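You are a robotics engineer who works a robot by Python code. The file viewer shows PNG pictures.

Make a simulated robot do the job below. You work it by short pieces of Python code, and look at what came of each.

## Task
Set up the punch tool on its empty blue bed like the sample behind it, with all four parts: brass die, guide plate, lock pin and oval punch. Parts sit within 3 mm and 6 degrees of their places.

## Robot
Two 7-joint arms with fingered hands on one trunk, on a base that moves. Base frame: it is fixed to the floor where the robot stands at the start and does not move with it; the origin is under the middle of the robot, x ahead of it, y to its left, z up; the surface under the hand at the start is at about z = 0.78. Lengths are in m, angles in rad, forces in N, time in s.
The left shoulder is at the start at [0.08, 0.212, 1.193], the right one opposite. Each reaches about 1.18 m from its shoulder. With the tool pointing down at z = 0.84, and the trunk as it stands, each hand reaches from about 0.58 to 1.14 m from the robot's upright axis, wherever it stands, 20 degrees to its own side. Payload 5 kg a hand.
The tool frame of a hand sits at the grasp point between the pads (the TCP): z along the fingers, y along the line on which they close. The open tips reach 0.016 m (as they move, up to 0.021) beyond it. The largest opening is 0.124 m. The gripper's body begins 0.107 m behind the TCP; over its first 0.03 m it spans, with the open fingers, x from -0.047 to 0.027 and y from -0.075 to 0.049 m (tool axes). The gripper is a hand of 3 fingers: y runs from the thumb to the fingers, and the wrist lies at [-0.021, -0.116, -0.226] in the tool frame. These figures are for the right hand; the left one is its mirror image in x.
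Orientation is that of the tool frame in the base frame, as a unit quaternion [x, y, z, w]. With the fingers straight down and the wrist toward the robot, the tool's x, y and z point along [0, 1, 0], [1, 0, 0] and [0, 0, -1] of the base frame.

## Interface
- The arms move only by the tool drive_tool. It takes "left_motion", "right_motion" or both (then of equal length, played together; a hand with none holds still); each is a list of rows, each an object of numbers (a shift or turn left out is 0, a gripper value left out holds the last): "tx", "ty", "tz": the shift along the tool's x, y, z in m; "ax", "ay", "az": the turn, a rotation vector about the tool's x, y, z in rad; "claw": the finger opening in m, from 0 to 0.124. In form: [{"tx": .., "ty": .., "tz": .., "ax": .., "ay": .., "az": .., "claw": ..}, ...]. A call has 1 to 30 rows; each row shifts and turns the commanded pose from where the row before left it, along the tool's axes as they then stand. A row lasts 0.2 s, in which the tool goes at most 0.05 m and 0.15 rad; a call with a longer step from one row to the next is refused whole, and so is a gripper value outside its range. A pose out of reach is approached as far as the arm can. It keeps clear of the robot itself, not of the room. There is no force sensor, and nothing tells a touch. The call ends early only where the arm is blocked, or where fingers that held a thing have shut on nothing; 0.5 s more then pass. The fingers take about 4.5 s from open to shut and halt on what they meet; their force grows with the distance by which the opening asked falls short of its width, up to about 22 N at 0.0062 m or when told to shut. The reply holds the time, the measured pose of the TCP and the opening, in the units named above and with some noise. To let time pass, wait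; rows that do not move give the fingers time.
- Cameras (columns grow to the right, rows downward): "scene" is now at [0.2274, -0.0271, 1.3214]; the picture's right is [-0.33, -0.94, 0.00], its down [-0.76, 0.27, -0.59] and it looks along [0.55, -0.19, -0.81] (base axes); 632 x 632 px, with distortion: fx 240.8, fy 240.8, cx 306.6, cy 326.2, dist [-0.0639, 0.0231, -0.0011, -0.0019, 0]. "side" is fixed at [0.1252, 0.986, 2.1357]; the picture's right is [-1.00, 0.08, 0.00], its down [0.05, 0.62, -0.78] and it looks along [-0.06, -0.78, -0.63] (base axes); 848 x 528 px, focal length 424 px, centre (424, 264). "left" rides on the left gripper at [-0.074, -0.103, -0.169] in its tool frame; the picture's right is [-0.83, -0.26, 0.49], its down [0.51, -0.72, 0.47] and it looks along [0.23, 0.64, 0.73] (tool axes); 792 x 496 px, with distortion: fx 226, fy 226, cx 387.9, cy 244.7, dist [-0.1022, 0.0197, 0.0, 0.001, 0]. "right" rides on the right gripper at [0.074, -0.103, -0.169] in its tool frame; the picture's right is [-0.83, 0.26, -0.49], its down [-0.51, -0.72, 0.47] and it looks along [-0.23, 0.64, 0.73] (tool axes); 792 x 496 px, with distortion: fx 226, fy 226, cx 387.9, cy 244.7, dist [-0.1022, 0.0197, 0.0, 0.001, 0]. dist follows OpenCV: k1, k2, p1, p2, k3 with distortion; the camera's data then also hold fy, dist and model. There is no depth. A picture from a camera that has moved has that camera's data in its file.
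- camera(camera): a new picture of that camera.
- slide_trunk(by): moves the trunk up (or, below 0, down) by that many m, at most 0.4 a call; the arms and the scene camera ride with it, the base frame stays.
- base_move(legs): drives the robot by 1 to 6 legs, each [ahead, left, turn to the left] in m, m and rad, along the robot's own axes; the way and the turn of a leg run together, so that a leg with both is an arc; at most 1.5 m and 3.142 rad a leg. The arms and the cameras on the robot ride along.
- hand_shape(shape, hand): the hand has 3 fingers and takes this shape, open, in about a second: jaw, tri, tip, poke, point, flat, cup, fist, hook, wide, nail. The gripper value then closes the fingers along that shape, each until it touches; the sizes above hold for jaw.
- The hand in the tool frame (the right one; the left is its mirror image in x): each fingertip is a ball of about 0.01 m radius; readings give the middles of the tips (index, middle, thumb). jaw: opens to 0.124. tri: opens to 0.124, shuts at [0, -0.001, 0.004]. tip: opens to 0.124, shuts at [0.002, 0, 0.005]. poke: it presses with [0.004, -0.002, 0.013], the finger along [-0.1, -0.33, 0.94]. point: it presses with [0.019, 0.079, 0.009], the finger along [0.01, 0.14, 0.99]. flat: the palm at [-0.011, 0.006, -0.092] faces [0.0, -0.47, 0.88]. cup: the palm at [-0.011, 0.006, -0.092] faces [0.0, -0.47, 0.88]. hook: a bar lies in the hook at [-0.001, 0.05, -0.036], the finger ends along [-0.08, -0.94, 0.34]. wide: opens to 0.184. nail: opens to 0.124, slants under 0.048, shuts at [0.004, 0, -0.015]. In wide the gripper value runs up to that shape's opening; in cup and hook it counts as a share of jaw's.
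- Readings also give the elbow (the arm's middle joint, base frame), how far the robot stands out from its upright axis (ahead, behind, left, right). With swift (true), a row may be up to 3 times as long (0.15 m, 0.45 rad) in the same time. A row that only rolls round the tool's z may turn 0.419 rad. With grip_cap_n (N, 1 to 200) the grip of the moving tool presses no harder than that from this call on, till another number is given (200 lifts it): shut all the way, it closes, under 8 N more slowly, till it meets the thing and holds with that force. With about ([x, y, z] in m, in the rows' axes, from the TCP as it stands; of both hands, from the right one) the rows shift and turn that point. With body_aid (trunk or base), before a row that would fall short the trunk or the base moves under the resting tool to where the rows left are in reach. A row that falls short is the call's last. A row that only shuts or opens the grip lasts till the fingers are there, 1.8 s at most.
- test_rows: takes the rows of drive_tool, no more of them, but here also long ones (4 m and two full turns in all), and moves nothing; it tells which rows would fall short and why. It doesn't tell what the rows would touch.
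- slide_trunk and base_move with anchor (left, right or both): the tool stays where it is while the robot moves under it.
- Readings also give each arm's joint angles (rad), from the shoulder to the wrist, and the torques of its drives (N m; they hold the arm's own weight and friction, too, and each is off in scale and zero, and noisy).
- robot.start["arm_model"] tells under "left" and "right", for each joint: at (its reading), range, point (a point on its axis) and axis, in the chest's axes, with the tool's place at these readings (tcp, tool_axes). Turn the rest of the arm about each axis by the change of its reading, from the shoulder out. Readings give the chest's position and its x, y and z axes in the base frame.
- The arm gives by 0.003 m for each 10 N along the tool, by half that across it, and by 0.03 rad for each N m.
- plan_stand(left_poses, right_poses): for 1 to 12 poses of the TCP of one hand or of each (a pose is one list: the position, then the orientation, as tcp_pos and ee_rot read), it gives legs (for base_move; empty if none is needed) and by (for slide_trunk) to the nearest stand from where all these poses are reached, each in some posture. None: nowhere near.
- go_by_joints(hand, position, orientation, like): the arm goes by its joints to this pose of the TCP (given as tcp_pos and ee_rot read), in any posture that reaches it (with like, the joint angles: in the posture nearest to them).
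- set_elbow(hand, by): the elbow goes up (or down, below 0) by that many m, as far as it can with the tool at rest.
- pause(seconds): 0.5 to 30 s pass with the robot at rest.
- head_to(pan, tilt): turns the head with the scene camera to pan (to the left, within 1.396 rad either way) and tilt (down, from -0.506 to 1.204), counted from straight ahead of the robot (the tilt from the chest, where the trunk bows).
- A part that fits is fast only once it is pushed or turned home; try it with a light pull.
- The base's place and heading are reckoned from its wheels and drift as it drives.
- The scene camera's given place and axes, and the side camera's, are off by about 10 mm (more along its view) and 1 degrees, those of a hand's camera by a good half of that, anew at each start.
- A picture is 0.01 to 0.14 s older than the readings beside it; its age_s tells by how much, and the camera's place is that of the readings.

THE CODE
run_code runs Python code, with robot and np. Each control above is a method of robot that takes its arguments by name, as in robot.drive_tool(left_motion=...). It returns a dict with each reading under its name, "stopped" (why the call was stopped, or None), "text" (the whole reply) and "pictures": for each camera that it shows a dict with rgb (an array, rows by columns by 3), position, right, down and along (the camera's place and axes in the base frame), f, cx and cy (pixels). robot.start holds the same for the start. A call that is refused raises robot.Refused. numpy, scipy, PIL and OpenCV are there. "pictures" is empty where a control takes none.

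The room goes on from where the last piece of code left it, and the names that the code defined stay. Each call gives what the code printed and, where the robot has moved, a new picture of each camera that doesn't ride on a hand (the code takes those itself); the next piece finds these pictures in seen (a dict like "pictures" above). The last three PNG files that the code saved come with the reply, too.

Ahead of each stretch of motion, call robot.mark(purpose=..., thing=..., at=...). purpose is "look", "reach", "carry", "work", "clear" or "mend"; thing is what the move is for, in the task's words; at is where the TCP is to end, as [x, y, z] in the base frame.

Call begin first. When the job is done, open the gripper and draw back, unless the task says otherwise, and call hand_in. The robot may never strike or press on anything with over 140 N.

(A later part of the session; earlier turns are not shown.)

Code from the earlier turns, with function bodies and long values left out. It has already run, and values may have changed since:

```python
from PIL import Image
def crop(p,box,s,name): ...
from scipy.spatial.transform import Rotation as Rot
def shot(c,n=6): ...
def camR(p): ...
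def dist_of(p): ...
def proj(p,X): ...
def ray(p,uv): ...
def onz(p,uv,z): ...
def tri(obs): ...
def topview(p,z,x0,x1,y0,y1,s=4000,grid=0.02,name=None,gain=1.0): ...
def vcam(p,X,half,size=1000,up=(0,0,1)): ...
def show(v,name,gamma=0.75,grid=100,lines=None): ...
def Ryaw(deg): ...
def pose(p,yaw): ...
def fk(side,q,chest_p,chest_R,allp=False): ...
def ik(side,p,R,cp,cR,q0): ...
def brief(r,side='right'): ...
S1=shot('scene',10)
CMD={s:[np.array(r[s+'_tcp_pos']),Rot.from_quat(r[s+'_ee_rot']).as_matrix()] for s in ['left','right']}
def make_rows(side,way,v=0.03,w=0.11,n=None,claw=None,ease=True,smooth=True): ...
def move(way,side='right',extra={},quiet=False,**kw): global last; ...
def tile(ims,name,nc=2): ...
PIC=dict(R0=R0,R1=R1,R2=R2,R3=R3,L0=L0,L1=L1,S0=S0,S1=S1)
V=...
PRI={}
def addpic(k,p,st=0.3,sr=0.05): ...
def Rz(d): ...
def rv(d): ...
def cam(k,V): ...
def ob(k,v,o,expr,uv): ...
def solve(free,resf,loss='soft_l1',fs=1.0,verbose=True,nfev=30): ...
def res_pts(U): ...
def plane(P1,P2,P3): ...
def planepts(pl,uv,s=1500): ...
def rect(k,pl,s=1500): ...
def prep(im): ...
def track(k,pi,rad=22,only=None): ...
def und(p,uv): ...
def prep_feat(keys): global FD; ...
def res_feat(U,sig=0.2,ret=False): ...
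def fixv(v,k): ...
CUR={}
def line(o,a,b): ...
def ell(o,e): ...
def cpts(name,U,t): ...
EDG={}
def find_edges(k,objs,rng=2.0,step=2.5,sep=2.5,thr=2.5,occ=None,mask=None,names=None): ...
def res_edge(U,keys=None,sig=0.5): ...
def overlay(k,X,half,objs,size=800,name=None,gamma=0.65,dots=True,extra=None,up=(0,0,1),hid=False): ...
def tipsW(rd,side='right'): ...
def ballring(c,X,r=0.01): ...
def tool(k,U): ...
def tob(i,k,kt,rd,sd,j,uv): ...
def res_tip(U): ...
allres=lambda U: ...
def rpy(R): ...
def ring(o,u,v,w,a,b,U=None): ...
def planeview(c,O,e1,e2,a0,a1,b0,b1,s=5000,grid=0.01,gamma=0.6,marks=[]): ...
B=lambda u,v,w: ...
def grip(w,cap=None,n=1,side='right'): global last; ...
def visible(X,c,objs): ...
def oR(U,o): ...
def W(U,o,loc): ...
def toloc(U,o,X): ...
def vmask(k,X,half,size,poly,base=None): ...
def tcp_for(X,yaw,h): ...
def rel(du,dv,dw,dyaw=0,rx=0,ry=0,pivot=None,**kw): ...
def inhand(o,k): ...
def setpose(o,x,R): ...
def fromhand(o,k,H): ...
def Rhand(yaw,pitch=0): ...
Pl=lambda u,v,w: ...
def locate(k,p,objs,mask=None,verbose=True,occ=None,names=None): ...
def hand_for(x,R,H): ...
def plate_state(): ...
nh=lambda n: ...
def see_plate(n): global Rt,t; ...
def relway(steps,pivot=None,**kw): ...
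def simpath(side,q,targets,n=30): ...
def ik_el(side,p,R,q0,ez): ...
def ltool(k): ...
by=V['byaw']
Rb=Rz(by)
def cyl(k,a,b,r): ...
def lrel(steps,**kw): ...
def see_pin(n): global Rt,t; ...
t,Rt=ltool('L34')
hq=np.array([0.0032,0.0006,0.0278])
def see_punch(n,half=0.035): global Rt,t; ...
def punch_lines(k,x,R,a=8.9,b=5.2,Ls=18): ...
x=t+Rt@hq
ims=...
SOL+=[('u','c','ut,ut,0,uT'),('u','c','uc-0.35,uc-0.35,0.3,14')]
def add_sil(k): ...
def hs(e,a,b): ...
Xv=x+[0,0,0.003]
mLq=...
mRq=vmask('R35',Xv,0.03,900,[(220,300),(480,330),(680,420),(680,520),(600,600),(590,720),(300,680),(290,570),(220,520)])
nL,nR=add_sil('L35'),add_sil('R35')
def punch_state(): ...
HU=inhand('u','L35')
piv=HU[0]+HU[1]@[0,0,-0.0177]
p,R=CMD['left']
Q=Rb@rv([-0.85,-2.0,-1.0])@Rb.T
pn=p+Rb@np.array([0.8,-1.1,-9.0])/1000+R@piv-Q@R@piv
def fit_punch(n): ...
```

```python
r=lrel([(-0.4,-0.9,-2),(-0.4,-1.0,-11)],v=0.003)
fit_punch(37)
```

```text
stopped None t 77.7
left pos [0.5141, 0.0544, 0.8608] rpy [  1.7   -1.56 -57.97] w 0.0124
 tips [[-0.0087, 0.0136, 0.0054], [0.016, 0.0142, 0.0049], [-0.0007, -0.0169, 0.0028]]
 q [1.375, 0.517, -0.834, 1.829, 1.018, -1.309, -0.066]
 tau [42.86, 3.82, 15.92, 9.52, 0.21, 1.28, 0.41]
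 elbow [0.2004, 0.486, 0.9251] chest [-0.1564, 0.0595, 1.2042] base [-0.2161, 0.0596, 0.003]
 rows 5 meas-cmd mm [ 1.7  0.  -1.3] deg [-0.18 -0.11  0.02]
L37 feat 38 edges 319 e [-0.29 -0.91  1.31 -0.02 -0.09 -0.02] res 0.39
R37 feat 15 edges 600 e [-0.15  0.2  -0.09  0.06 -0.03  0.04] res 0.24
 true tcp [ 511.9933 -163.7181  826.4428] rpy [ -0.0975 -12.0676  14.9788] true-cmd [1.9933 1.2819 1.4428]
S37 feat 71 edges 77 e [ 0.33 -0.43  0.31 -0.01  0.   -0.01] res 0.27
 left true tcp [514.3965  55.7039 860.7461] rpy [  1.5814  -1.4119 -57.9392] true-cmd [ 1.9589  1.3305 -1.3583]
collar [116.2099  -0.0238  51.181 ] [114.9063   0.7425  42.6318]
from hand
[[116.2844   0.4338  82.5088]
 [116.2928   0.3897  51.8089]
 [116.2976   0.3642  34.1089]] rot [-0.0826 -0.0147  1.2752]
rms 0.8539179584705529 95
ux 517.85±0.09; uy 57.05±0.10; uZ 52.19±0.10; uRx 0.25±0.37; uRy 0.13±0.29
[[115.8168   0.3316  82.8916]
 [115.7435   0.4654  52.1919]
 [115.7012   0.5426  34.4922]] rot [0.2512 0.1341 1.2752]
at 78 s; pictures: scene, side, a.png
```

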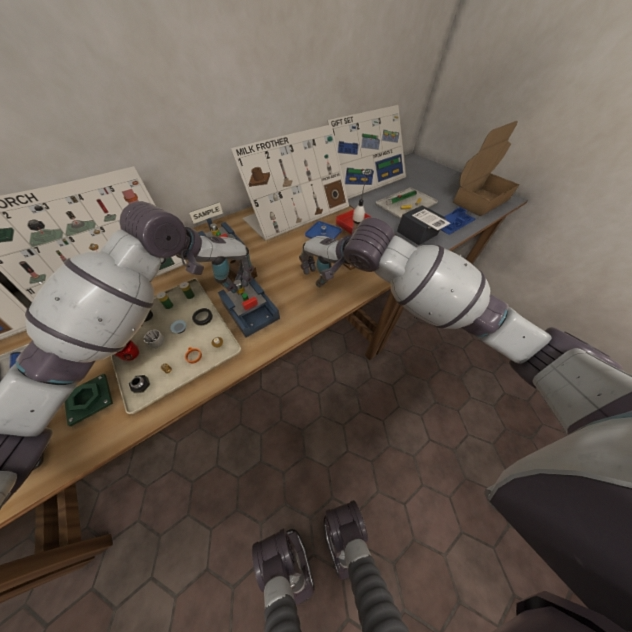

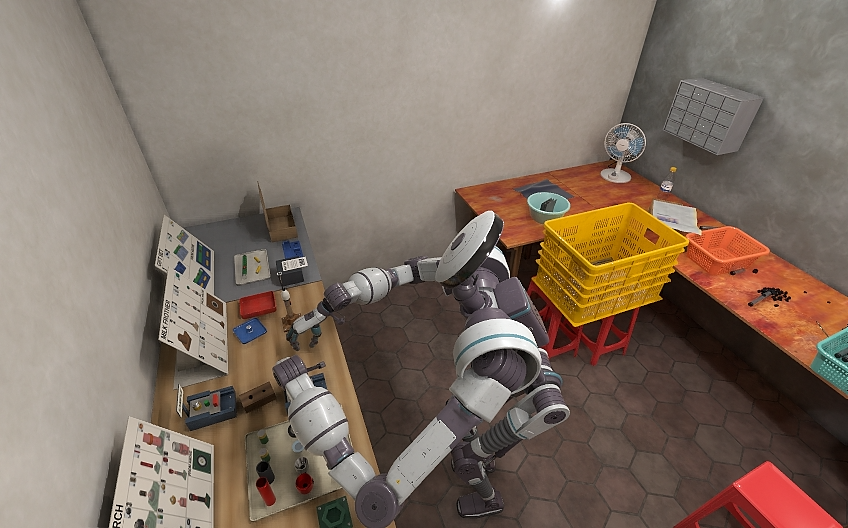

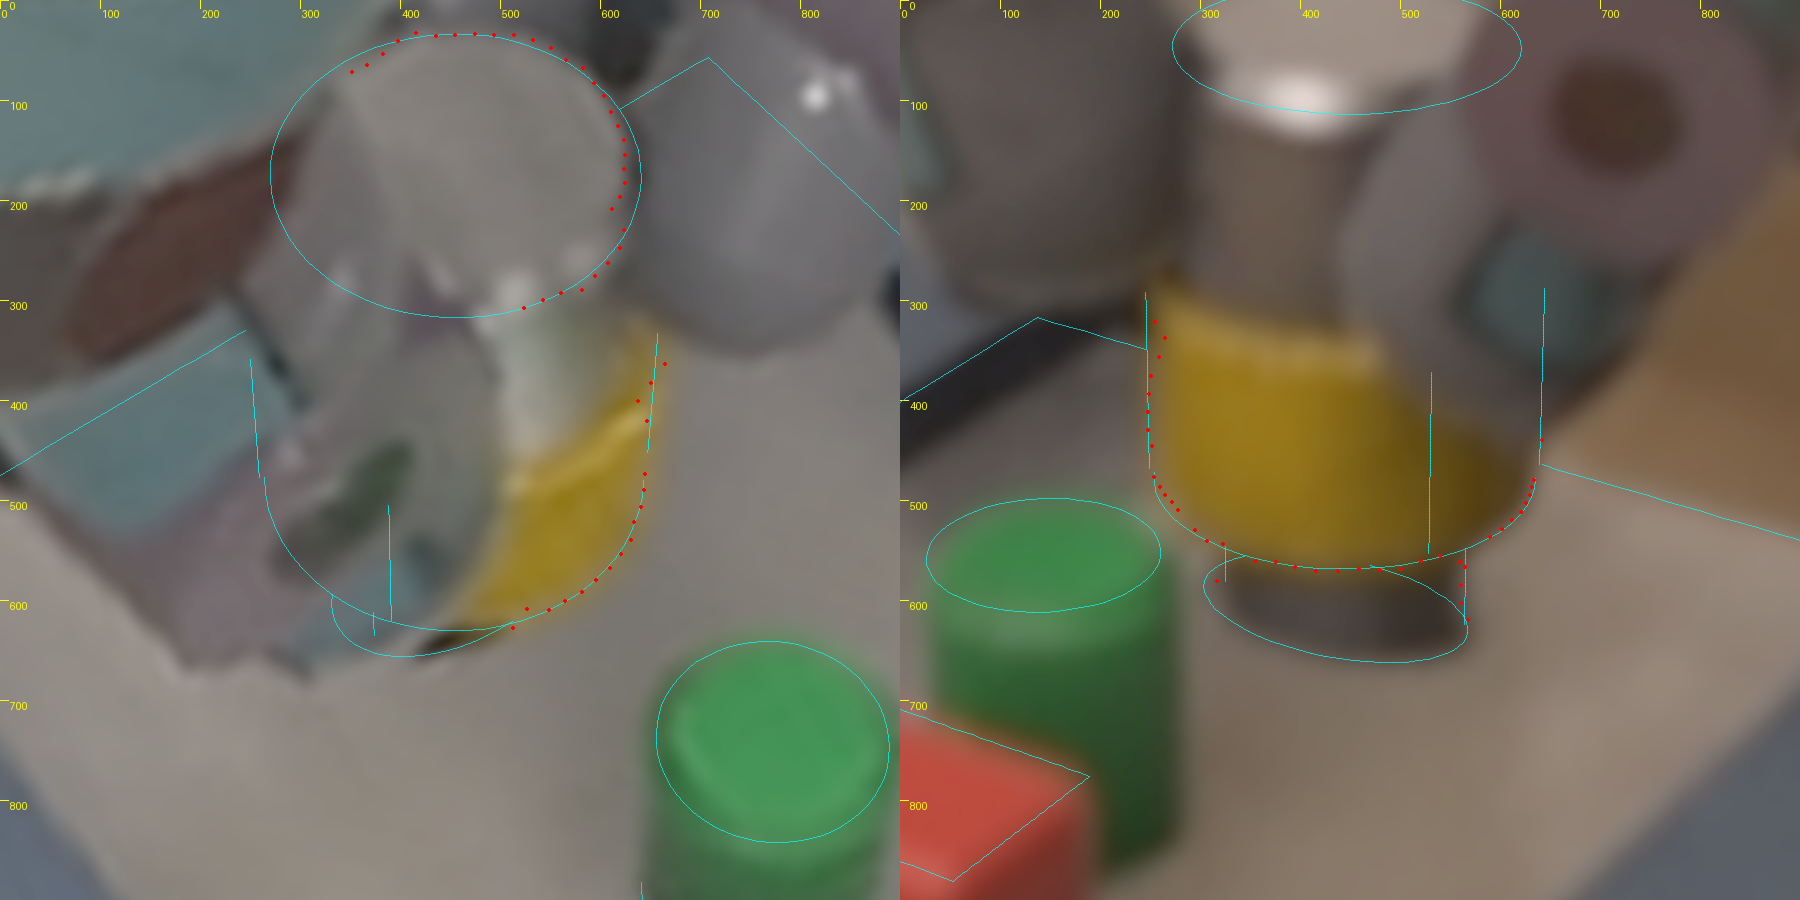

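```python
robot.mark(purpose='work',thing='oval punch',at=list(map(float,t-[0,0,0.0096])))
r=lrel([(-0.8,0.1,-2),(-0.9,0.1,-11.8)],v=0.003)
fit_punch(38)
```

```text
stopped None t 79.2
left pos [0.5118, 0.0546, 0.8522] rpy [  1.73  -1.45 -57.97] w 0.0132
 tips [[-0.0087, 0.0136, 0.0054], [0.016, 0.0142, 0.0049], [-0.001, -0.018, 0.0038]]
 q [1.361, 0.517, -0.838, 1.827, 1.007, -1.295, -0.072]
 tau [39.53, 4.38, 15.7, 8.72, 0.1, 0.94, 0.27]
 elbow [0.1931, 0.4838, 0.9202] chest [-0.1566, 0.0595, 1.2042] base [-0.2161, 0.0596, 0.003]
 rows 6 meas-cmd mm [0.3 0.4 1.9] deg [-0.07 -0.08  0.02]
L38 feat 39 edges 312 e [-1.04 -0.57  0.39  0.03  0.05  0.02] res 0.34
R38 feat 16 edges 594 e [ 0.21  0.   -0.23  0.04 -0.04  0.  ] res 0.36
 true tcp [ 511.8696 -163.9194  826.9297] rpy [ -0.1294 -12.0465  14.9966] true-cmd [1.8696 1.0806 1.9297]
S38 feat 73 edges 81 e [-0.01 -0.39  0.23 -0.01  0.01 -0.  ] res 0.24
 left true tcp [513.4525  55.0818 851.33  ] rpy [  1.6434  -1.4697 -57.955 ] true-cmd [1.9046 0.8771 1.0255]
collar [115.1609  -0.3616  41.7704] [114.9063   0.7425  42.6318]
from hand
[[115.1946   0.1178  73.098 ]
 [115.2431   0.0523  42.3981]
 [115.271    0.0146  24.6982]] rot [-0.1232 -0.089   1.2609]
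rms 0.8916947212198529 85
ux 517.01±0.13; uy 56.65±0.15; uZ 42.83±0.12; uRx 0.00±0.54; uRy -0.02±0.27
[[114.8113   0.3276  73.5251]
 [114.8235   0.3288  42.8251]
 [114.8306   0.3295  25.1251]] rot [ 0.0021 -0.0228  1.2609]
at 79 s; pictures: scene, side, a.png
```

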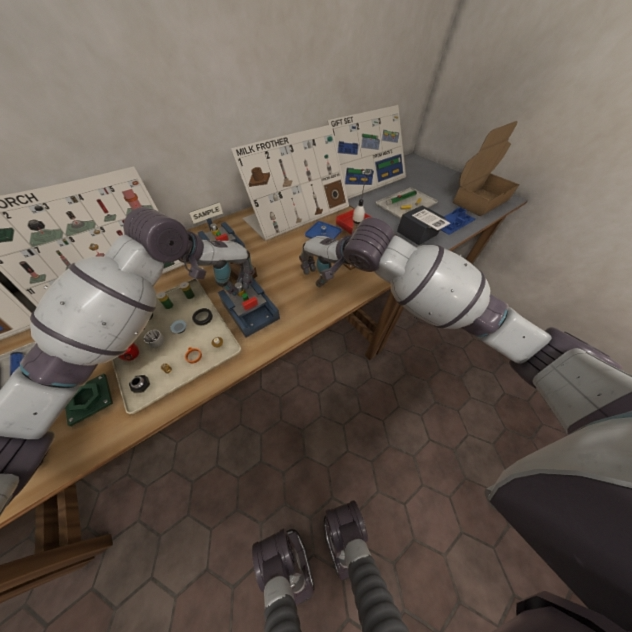

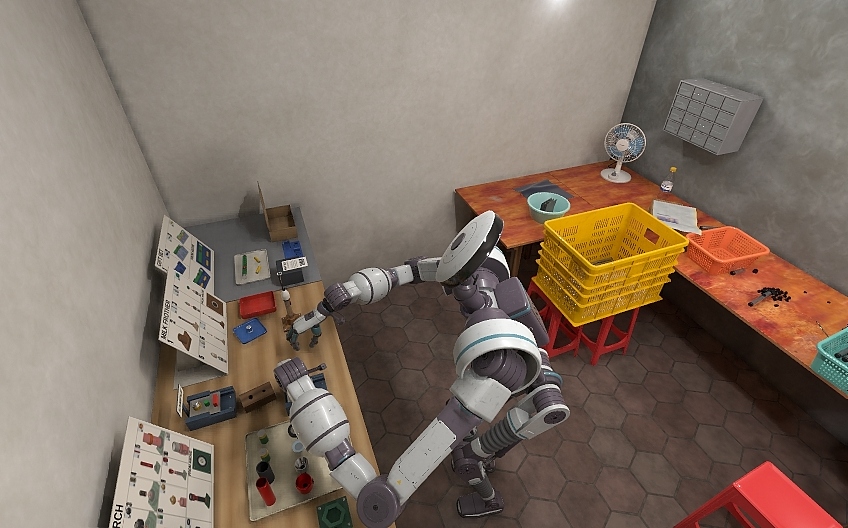

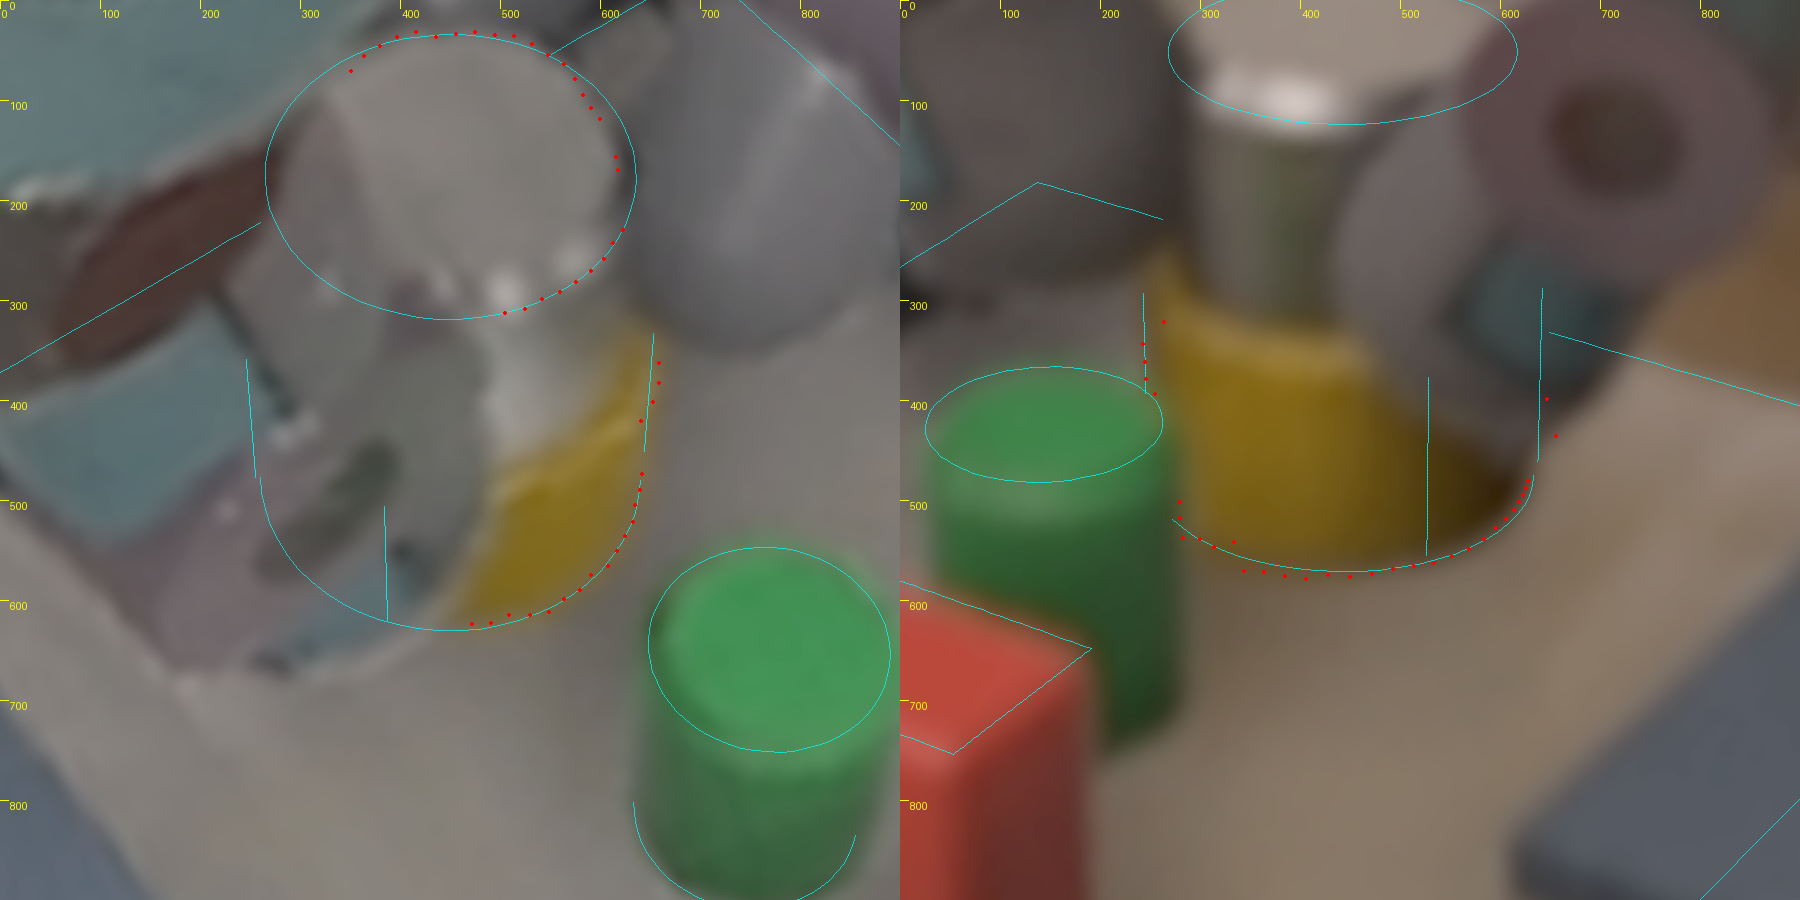

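```python
Ufin={k:V[k] for k in ['ux','uy','uZ','uyaw','uRx','uRy']}
V['zc']=16.3; ell('u','0,0,-zc,sb,sa'); nB=list(CUR)[-1]
PRI.update(uyaw=(by,15),sa=(9,0.25),sb=(5.4,0.25),zc=(16.3,1))
ims=[]
for n in (35,36):
    kL,kR=f'L{n}',f'R{n}'; fromhand('u',kL,HU); Xv=W(V,'u',[0,0,2.4])
    keepL=[e for e in EDG[kL] if e[0]!=nB]
    mb=vmask(kL,Xv,0.03,900,[(365,660),(450,645),(545,610),(560,640),(480,700),(380,715)])
    for it in range(3):
        if it==0: EDG[kL]=keepL; solve('ux uy uZ uRx uRy'.split(),lambda U:res_edge(U,[kL,kR],0.3),verbose=False)
        find_edges(kL,'u',1.2,step=0.8,sep=0,mask=mb,names=lambda q:q==nB); nb=sum(len(e[1]) for e in EDG[kL]); EDG[kL]=EDG[kL]+keepL
        solve('ux uy uZ uyaw uRx uRy sa sb zc'.split(),lambda U:res_edge(U,[kL,kR],0.3),verbose=it==2)
    print(nb); punch_state()
    ims.append(overlay(kL,W(V,'u',[0,0,-12]),0.018,'u',800))
tile(ims,'a.png'); V.update(Ufin); CUR.pop(nB)
```

```text
rms 0.7540320232233273 126
ux 516.56±0.08; uy 57.75±0.09; uZ 71.36±0.09; uyaw 19.07±2.65; uRx 0.76±0.26; uRy 2.11±0.24; sa 8.91±0.15; sb 5.41±0.20; zc 15.63±0.35
17
[[115.8632   1.1368 102.0363]
 [114.7192   1.5065  71.3599]
 [114.0596   1.7196  53.6734]] rot [0.7273 2.1234 1.9971]
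rms 0.7273215600533779 128
ux 516.87±0.09; uy 57.78±0.10; uZ 62.95±0.10; uyaw 18.09±2.67; uRx 0.36±0.26; uRy -0.07±0.24; sa 8.80±0.16; sb 5.50±0.19; zc 15.78±0.32
17
[[114.9821   1.2581  93.6459]
 [115.0167   1.4492  62.9465]
 [115.0367   1.5594  45.2468]] rot [ 0.3561 -0.0678  1.0161]
at 79 s; pictures: a.png
```

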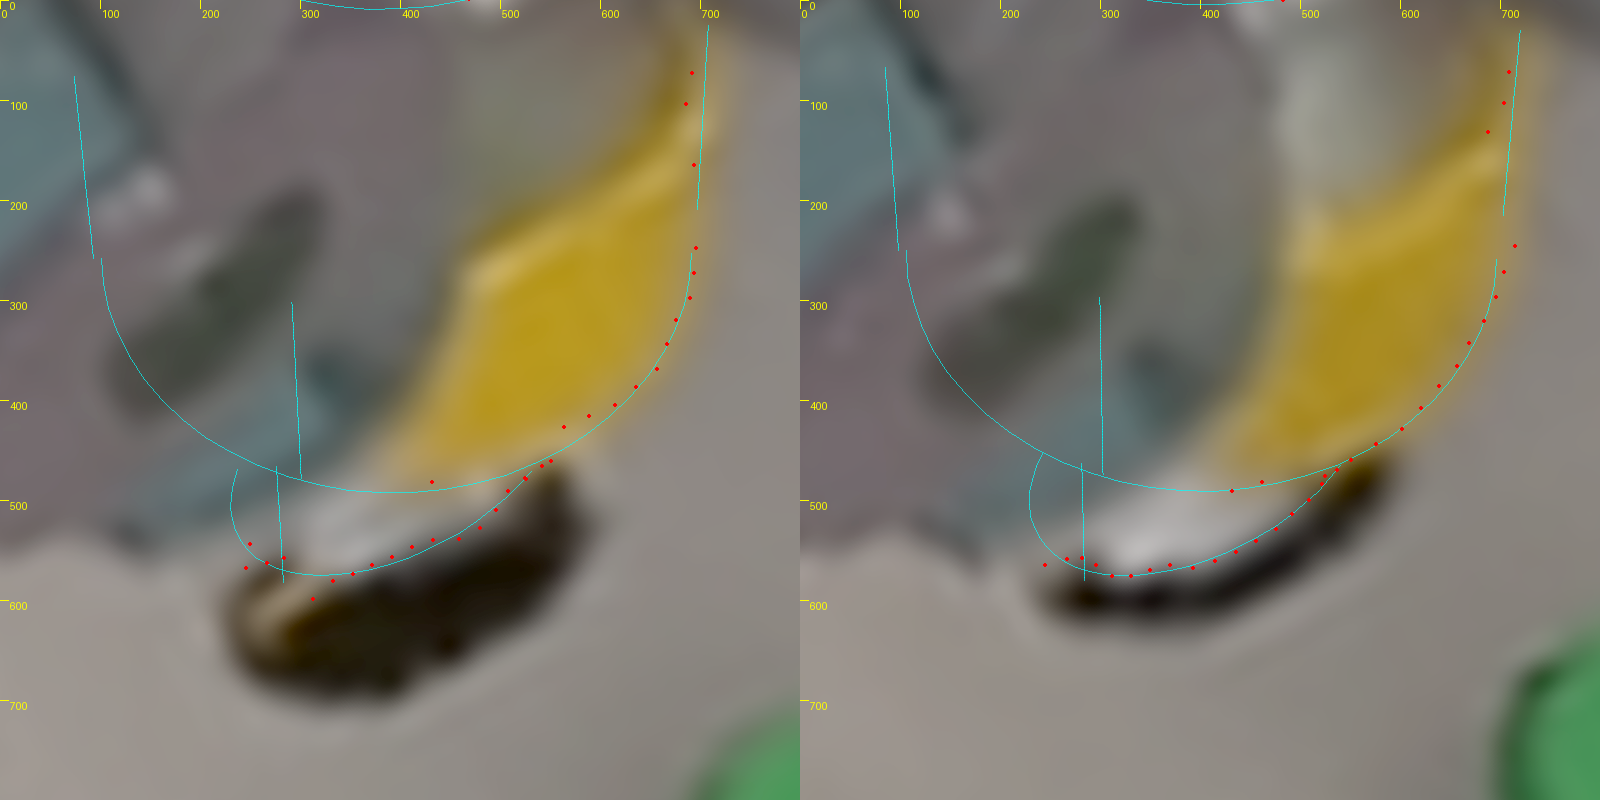

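```python
p0,R0c=CMD['left']; endp=np.array([0.52,0.15,0.98])
robot.mark(purpose='clear',thing='oval punch',at=list(map(float,endp)))
r=lrel([(0,0,1.6)],n=1,quiet=True)
r=grip(0.038,None,1,'left')
L39=shot('left'); R39=shot('right')
p0,R0c=CMD['left']
r=move([(p0+[0,0,0.04],R0c),(endp,-50)],side='left',v=0.025,claw=0.07)
L40=shot('left'); R40=shot('right',10); S40=shot('scene',10); D40=shot('side')
locate('L40',L40,'bk',occ='bpunk'); locate('R40',R40,'bk',occ='bpunk')
crop(L40,(0,0,792,496),2,'b.png')
for rng in (1.5,1):
    for k in ['L40','R40']: find_edges(k,'pnu',rng,step=2,occ='bpnu',names=lambda n:nh(n) and (n[0]!='u' or ':E' in n))
    solve('px py pyaw pZ nx ny nZ ux uy uZ'.split(),lambda U:res_edge(U,['L40','R40']),verbose=rng==1)
plate_state(); print('pin top',toloc(V,'b',W(V,'n',[0,0,V['nz']]))); punch_state()
tile([show(vcam(cam(k,V),B(80,0,40),0.095,800),None,0.7) for k in ['L40','R40']]+[show(vcam(cam(k,V),W(V,'s',[80,0,40]),0.095,800),None,0.7) for k in ['L0','R0']],'a.png')
```

```text
rows 1 meas-cmd mm [0.2 0.4 0.3] deg [-0.07 -0.08  0.02]
stopped None t 81.0
left pos [0.5117, 0.0546, 0.8521] rpy [  1.7   -1.56 -57.97] w 0.0381
 tips [[-0.0084, 0.0275, 0.0048], [0.0151, 0.0289, 0.0049], [-0.0002, -0.0299, 0.0031]]
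 q [1.361, 0.517, -0.838, 1.826, 1.007, -1.297, -0.072]
 tau [41.63, 4.58, 13.82, 10.17, 0.16, 1.16, 0.03]
 elbow [0.1976, 0.4821, 0.9201] chest [-0.1565, 0.0595, 1.2042] base [-0.2161, 0.0596, 0.003]
stopped None t 83.3
left pos [0.5201, 0.1508, 0.9792] rpy [  0.18  -0.19 -50.01] w 0.0673
 tips [[-0.0088, 0.0442, 0.0046], [0.0152, 0.0443, 0.005], [-0.0003, -0.0466, 0.0034]]
 q [1.48, 0.634, -0.696, 1.885, 1.152, -1.478, 0.035]
 tau [42.19, 7.25, 15.5, 5.72, 0.06, 1.08, 0.1]
 elbow [0.2023, 0.5372, 0.9811] chest [-0.1564, 0.0594, 1.2042] base [-0.2161, 0.0596, 0.003]
 rows 9 meas-cmd mm [ 0.1  0.8 -0.8] deg [-0.03 -0.25 -0.01]
L40 feat 69 edges 250 e [-0.81 -0.16  0.8  -0.1  -0.04 -0.06] res 0.35
R40 feat 26 edges 510 e [-0.07  0.05 -0.27  0.05 -0.03  0.02] res 0.3
 true tcp [ 511.8264 -163.8122  826.5724] rpy [ -0.1103 -12.0563  14.983 ] true-cmd [1.8264 1.1878 1.5724]
rms 0.49949047957288295 318
px 448.77±0.10; py 35.73±0.14; pyaw 17.08±0.12; pZ 34.78±0.12; nx 486.23±0.22; ny 47.38±0.23; nZ 5.07±0.20; ux 516.68±0.18; uy 56.46±0.17; uZ 42.74±0.16
[[ 43.4381  43.9227  34.7807]
 [ 43.4493 -43.1973  34.7807]
 [139.5381  43.935   34.7807]
 [139.5493 -43.185   34.7807]] rot [0.     0.     0.0074]
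pin top [82.6812  0.4964 61.7848]
[[114.439    0.2458  73.4409]
 [114.4513   0.247   42.7409]
 [114.4583   0.2477  25.0409]] rot [ 0.0021 -0.0228  1.2609]
at 83 s; pictures: scene, side, b.png, a.png
```

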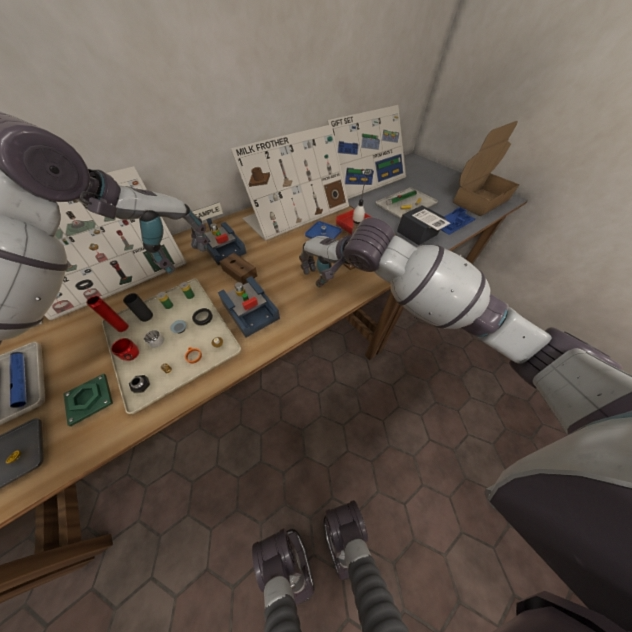

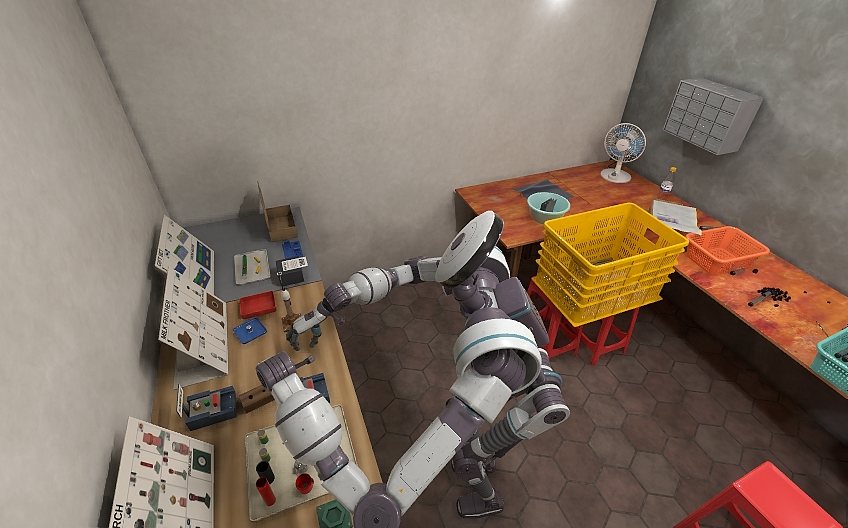

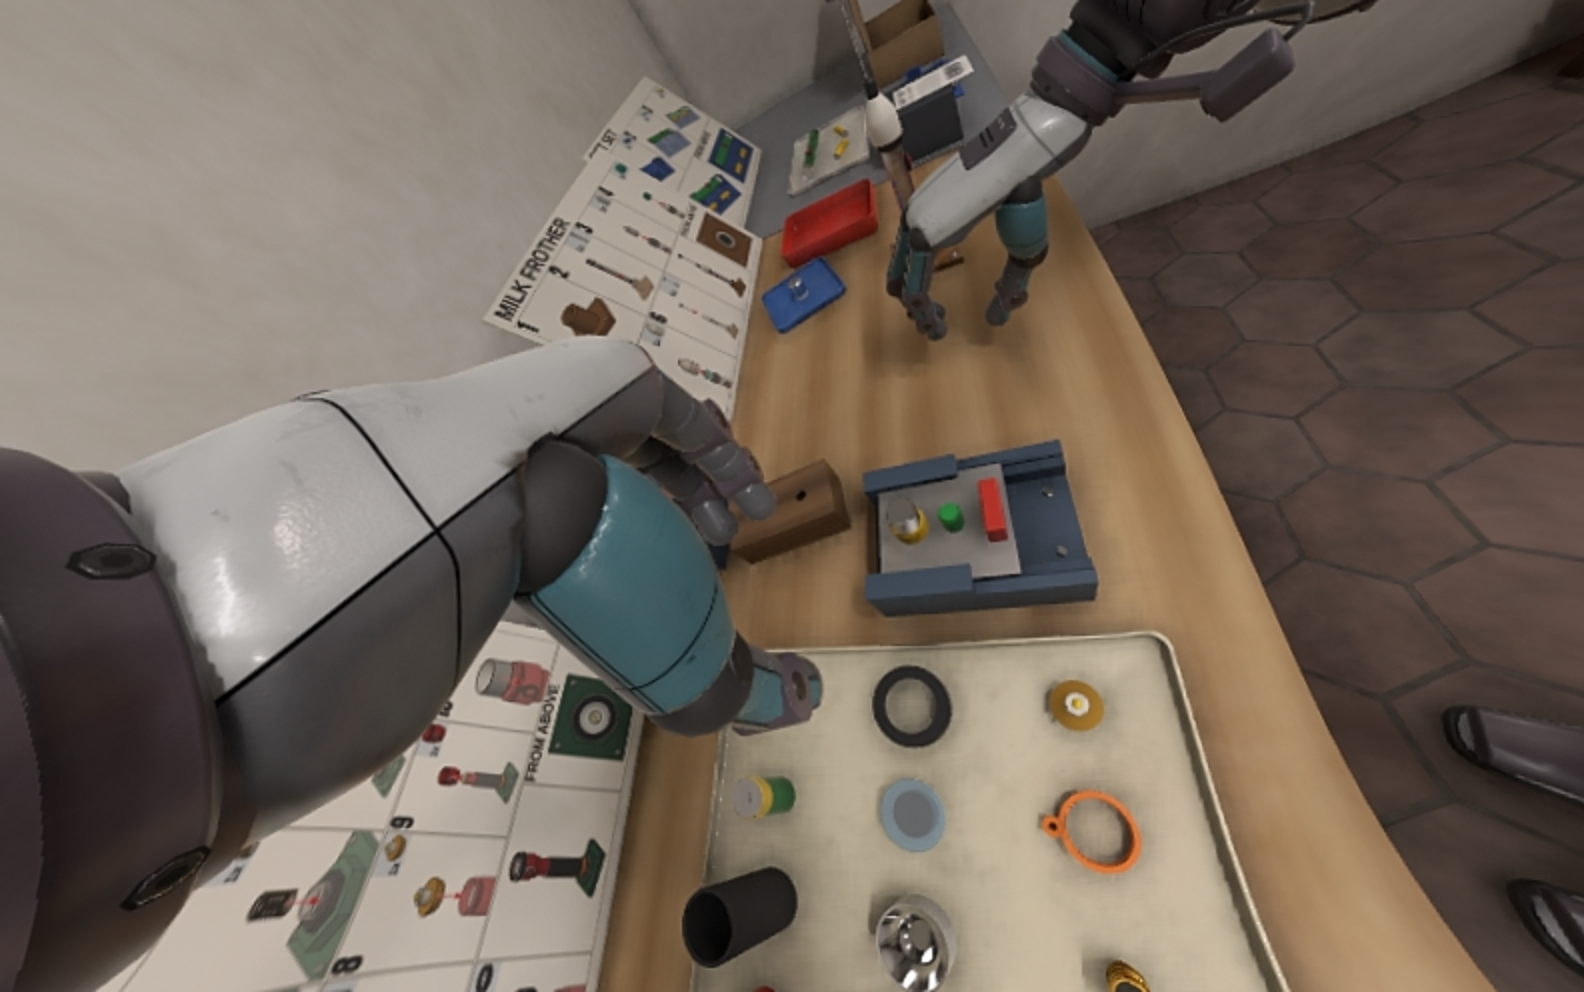

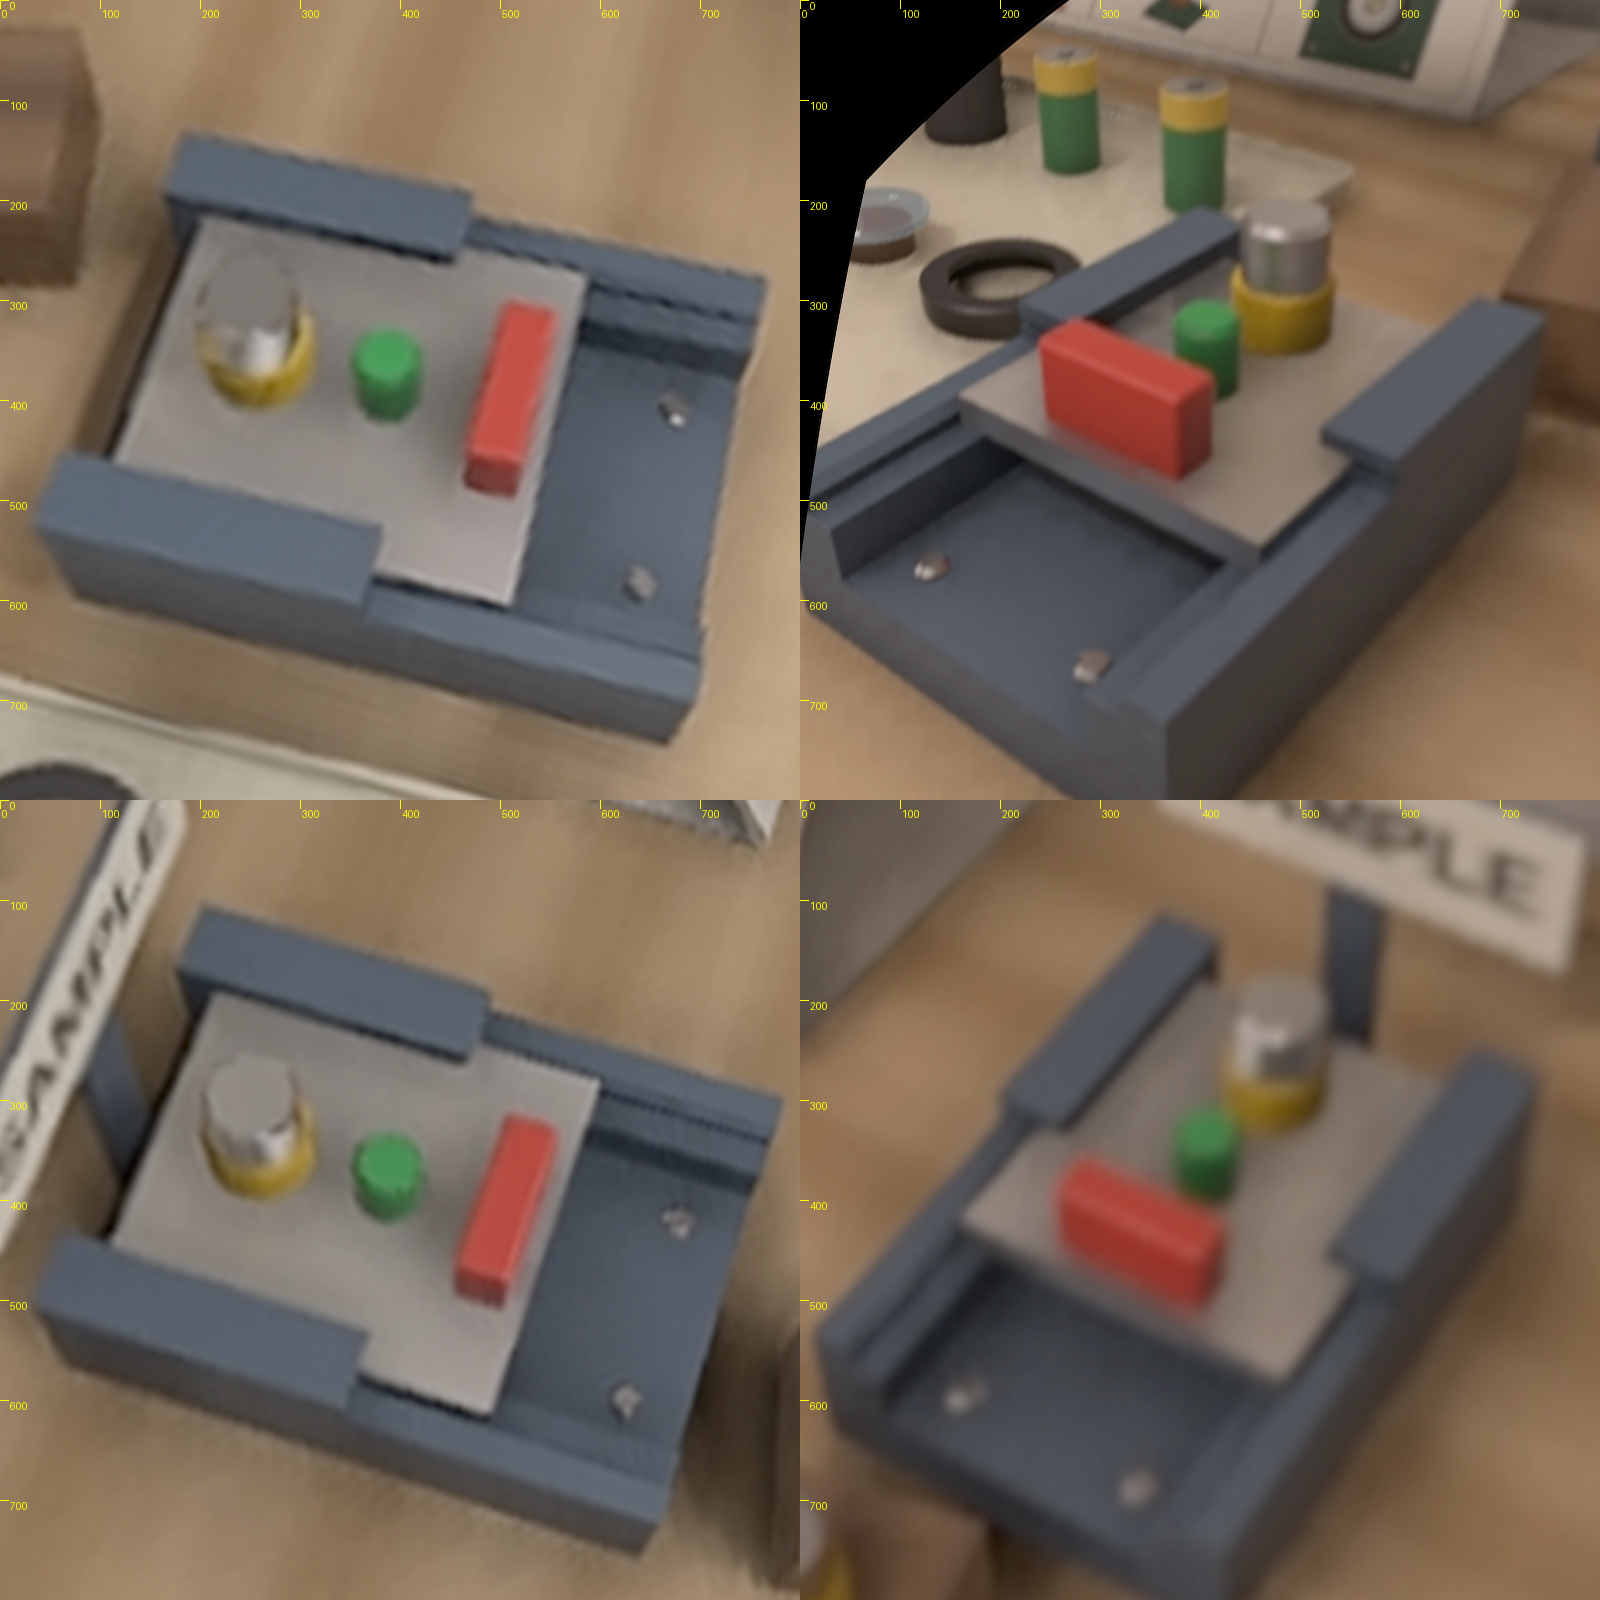

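```python
setpose('d',B(115.3,0.4,11.9),Rz(by+1)); V.update(dRx=0,dRy=0)
for k in ['L17','L18','L19']: locate(k,PIC[k],'sk',verbose=False)
for rng in (2,1.2):
    for k in ['L17','L18','L19']: find_edges(k,'d',rng,step=1.5,occ='bd')
    solve('dx dy dyaw da db ia ib'.split(),lambda U:res_edge(U,['L17','L18','L19']),verbose=rng<2)
print('die',toloc(V,'b',W(V,'d',[0,0,20.5])),V['dyaw']-by)
def cr(p,box,s): 
    im=Image.fromarray(p['rgb']).crop(box); return im.resize((int(im.width*s),int(im.height*s)),Image.BICUBIC)
tile([cr(S1,(40,160,460,450),2.2),cr(S40,(40,160,460,450),2.2)],'a.png')
```

```text
rms 0.30821526614716743 247
dx 517.66±0.06; dy 56.94±0.07; dyaw 17.88±0.78; da 19.06±0.11; db 14.03±0.08; ia 9.71±0.16; ib 6.34±0.11
die [115.5267   0.4096  32.4   ] 0.808176910668724
at 83 s; pictures: a.png
```

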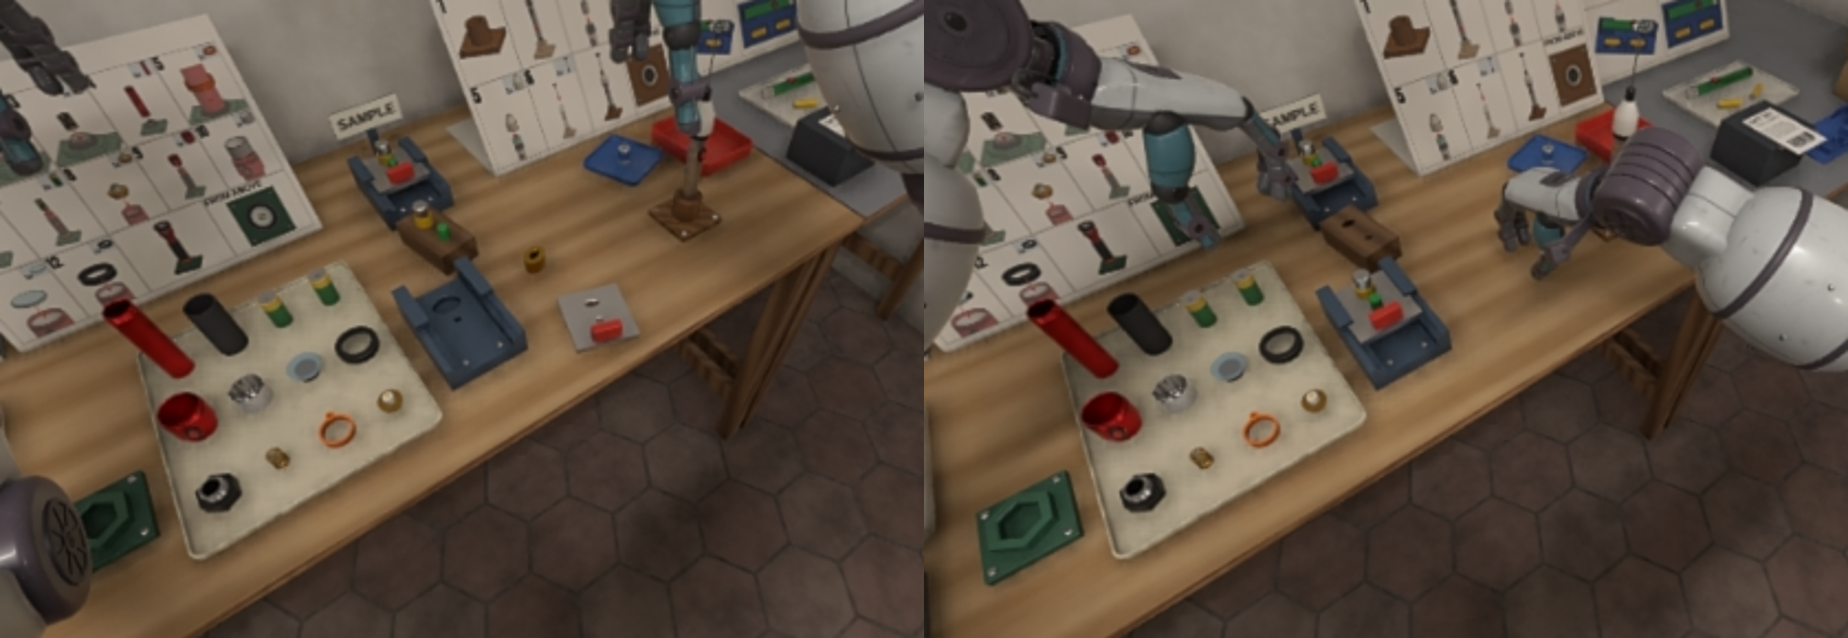

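Request:
hand_in()

```text
Handed in.
```

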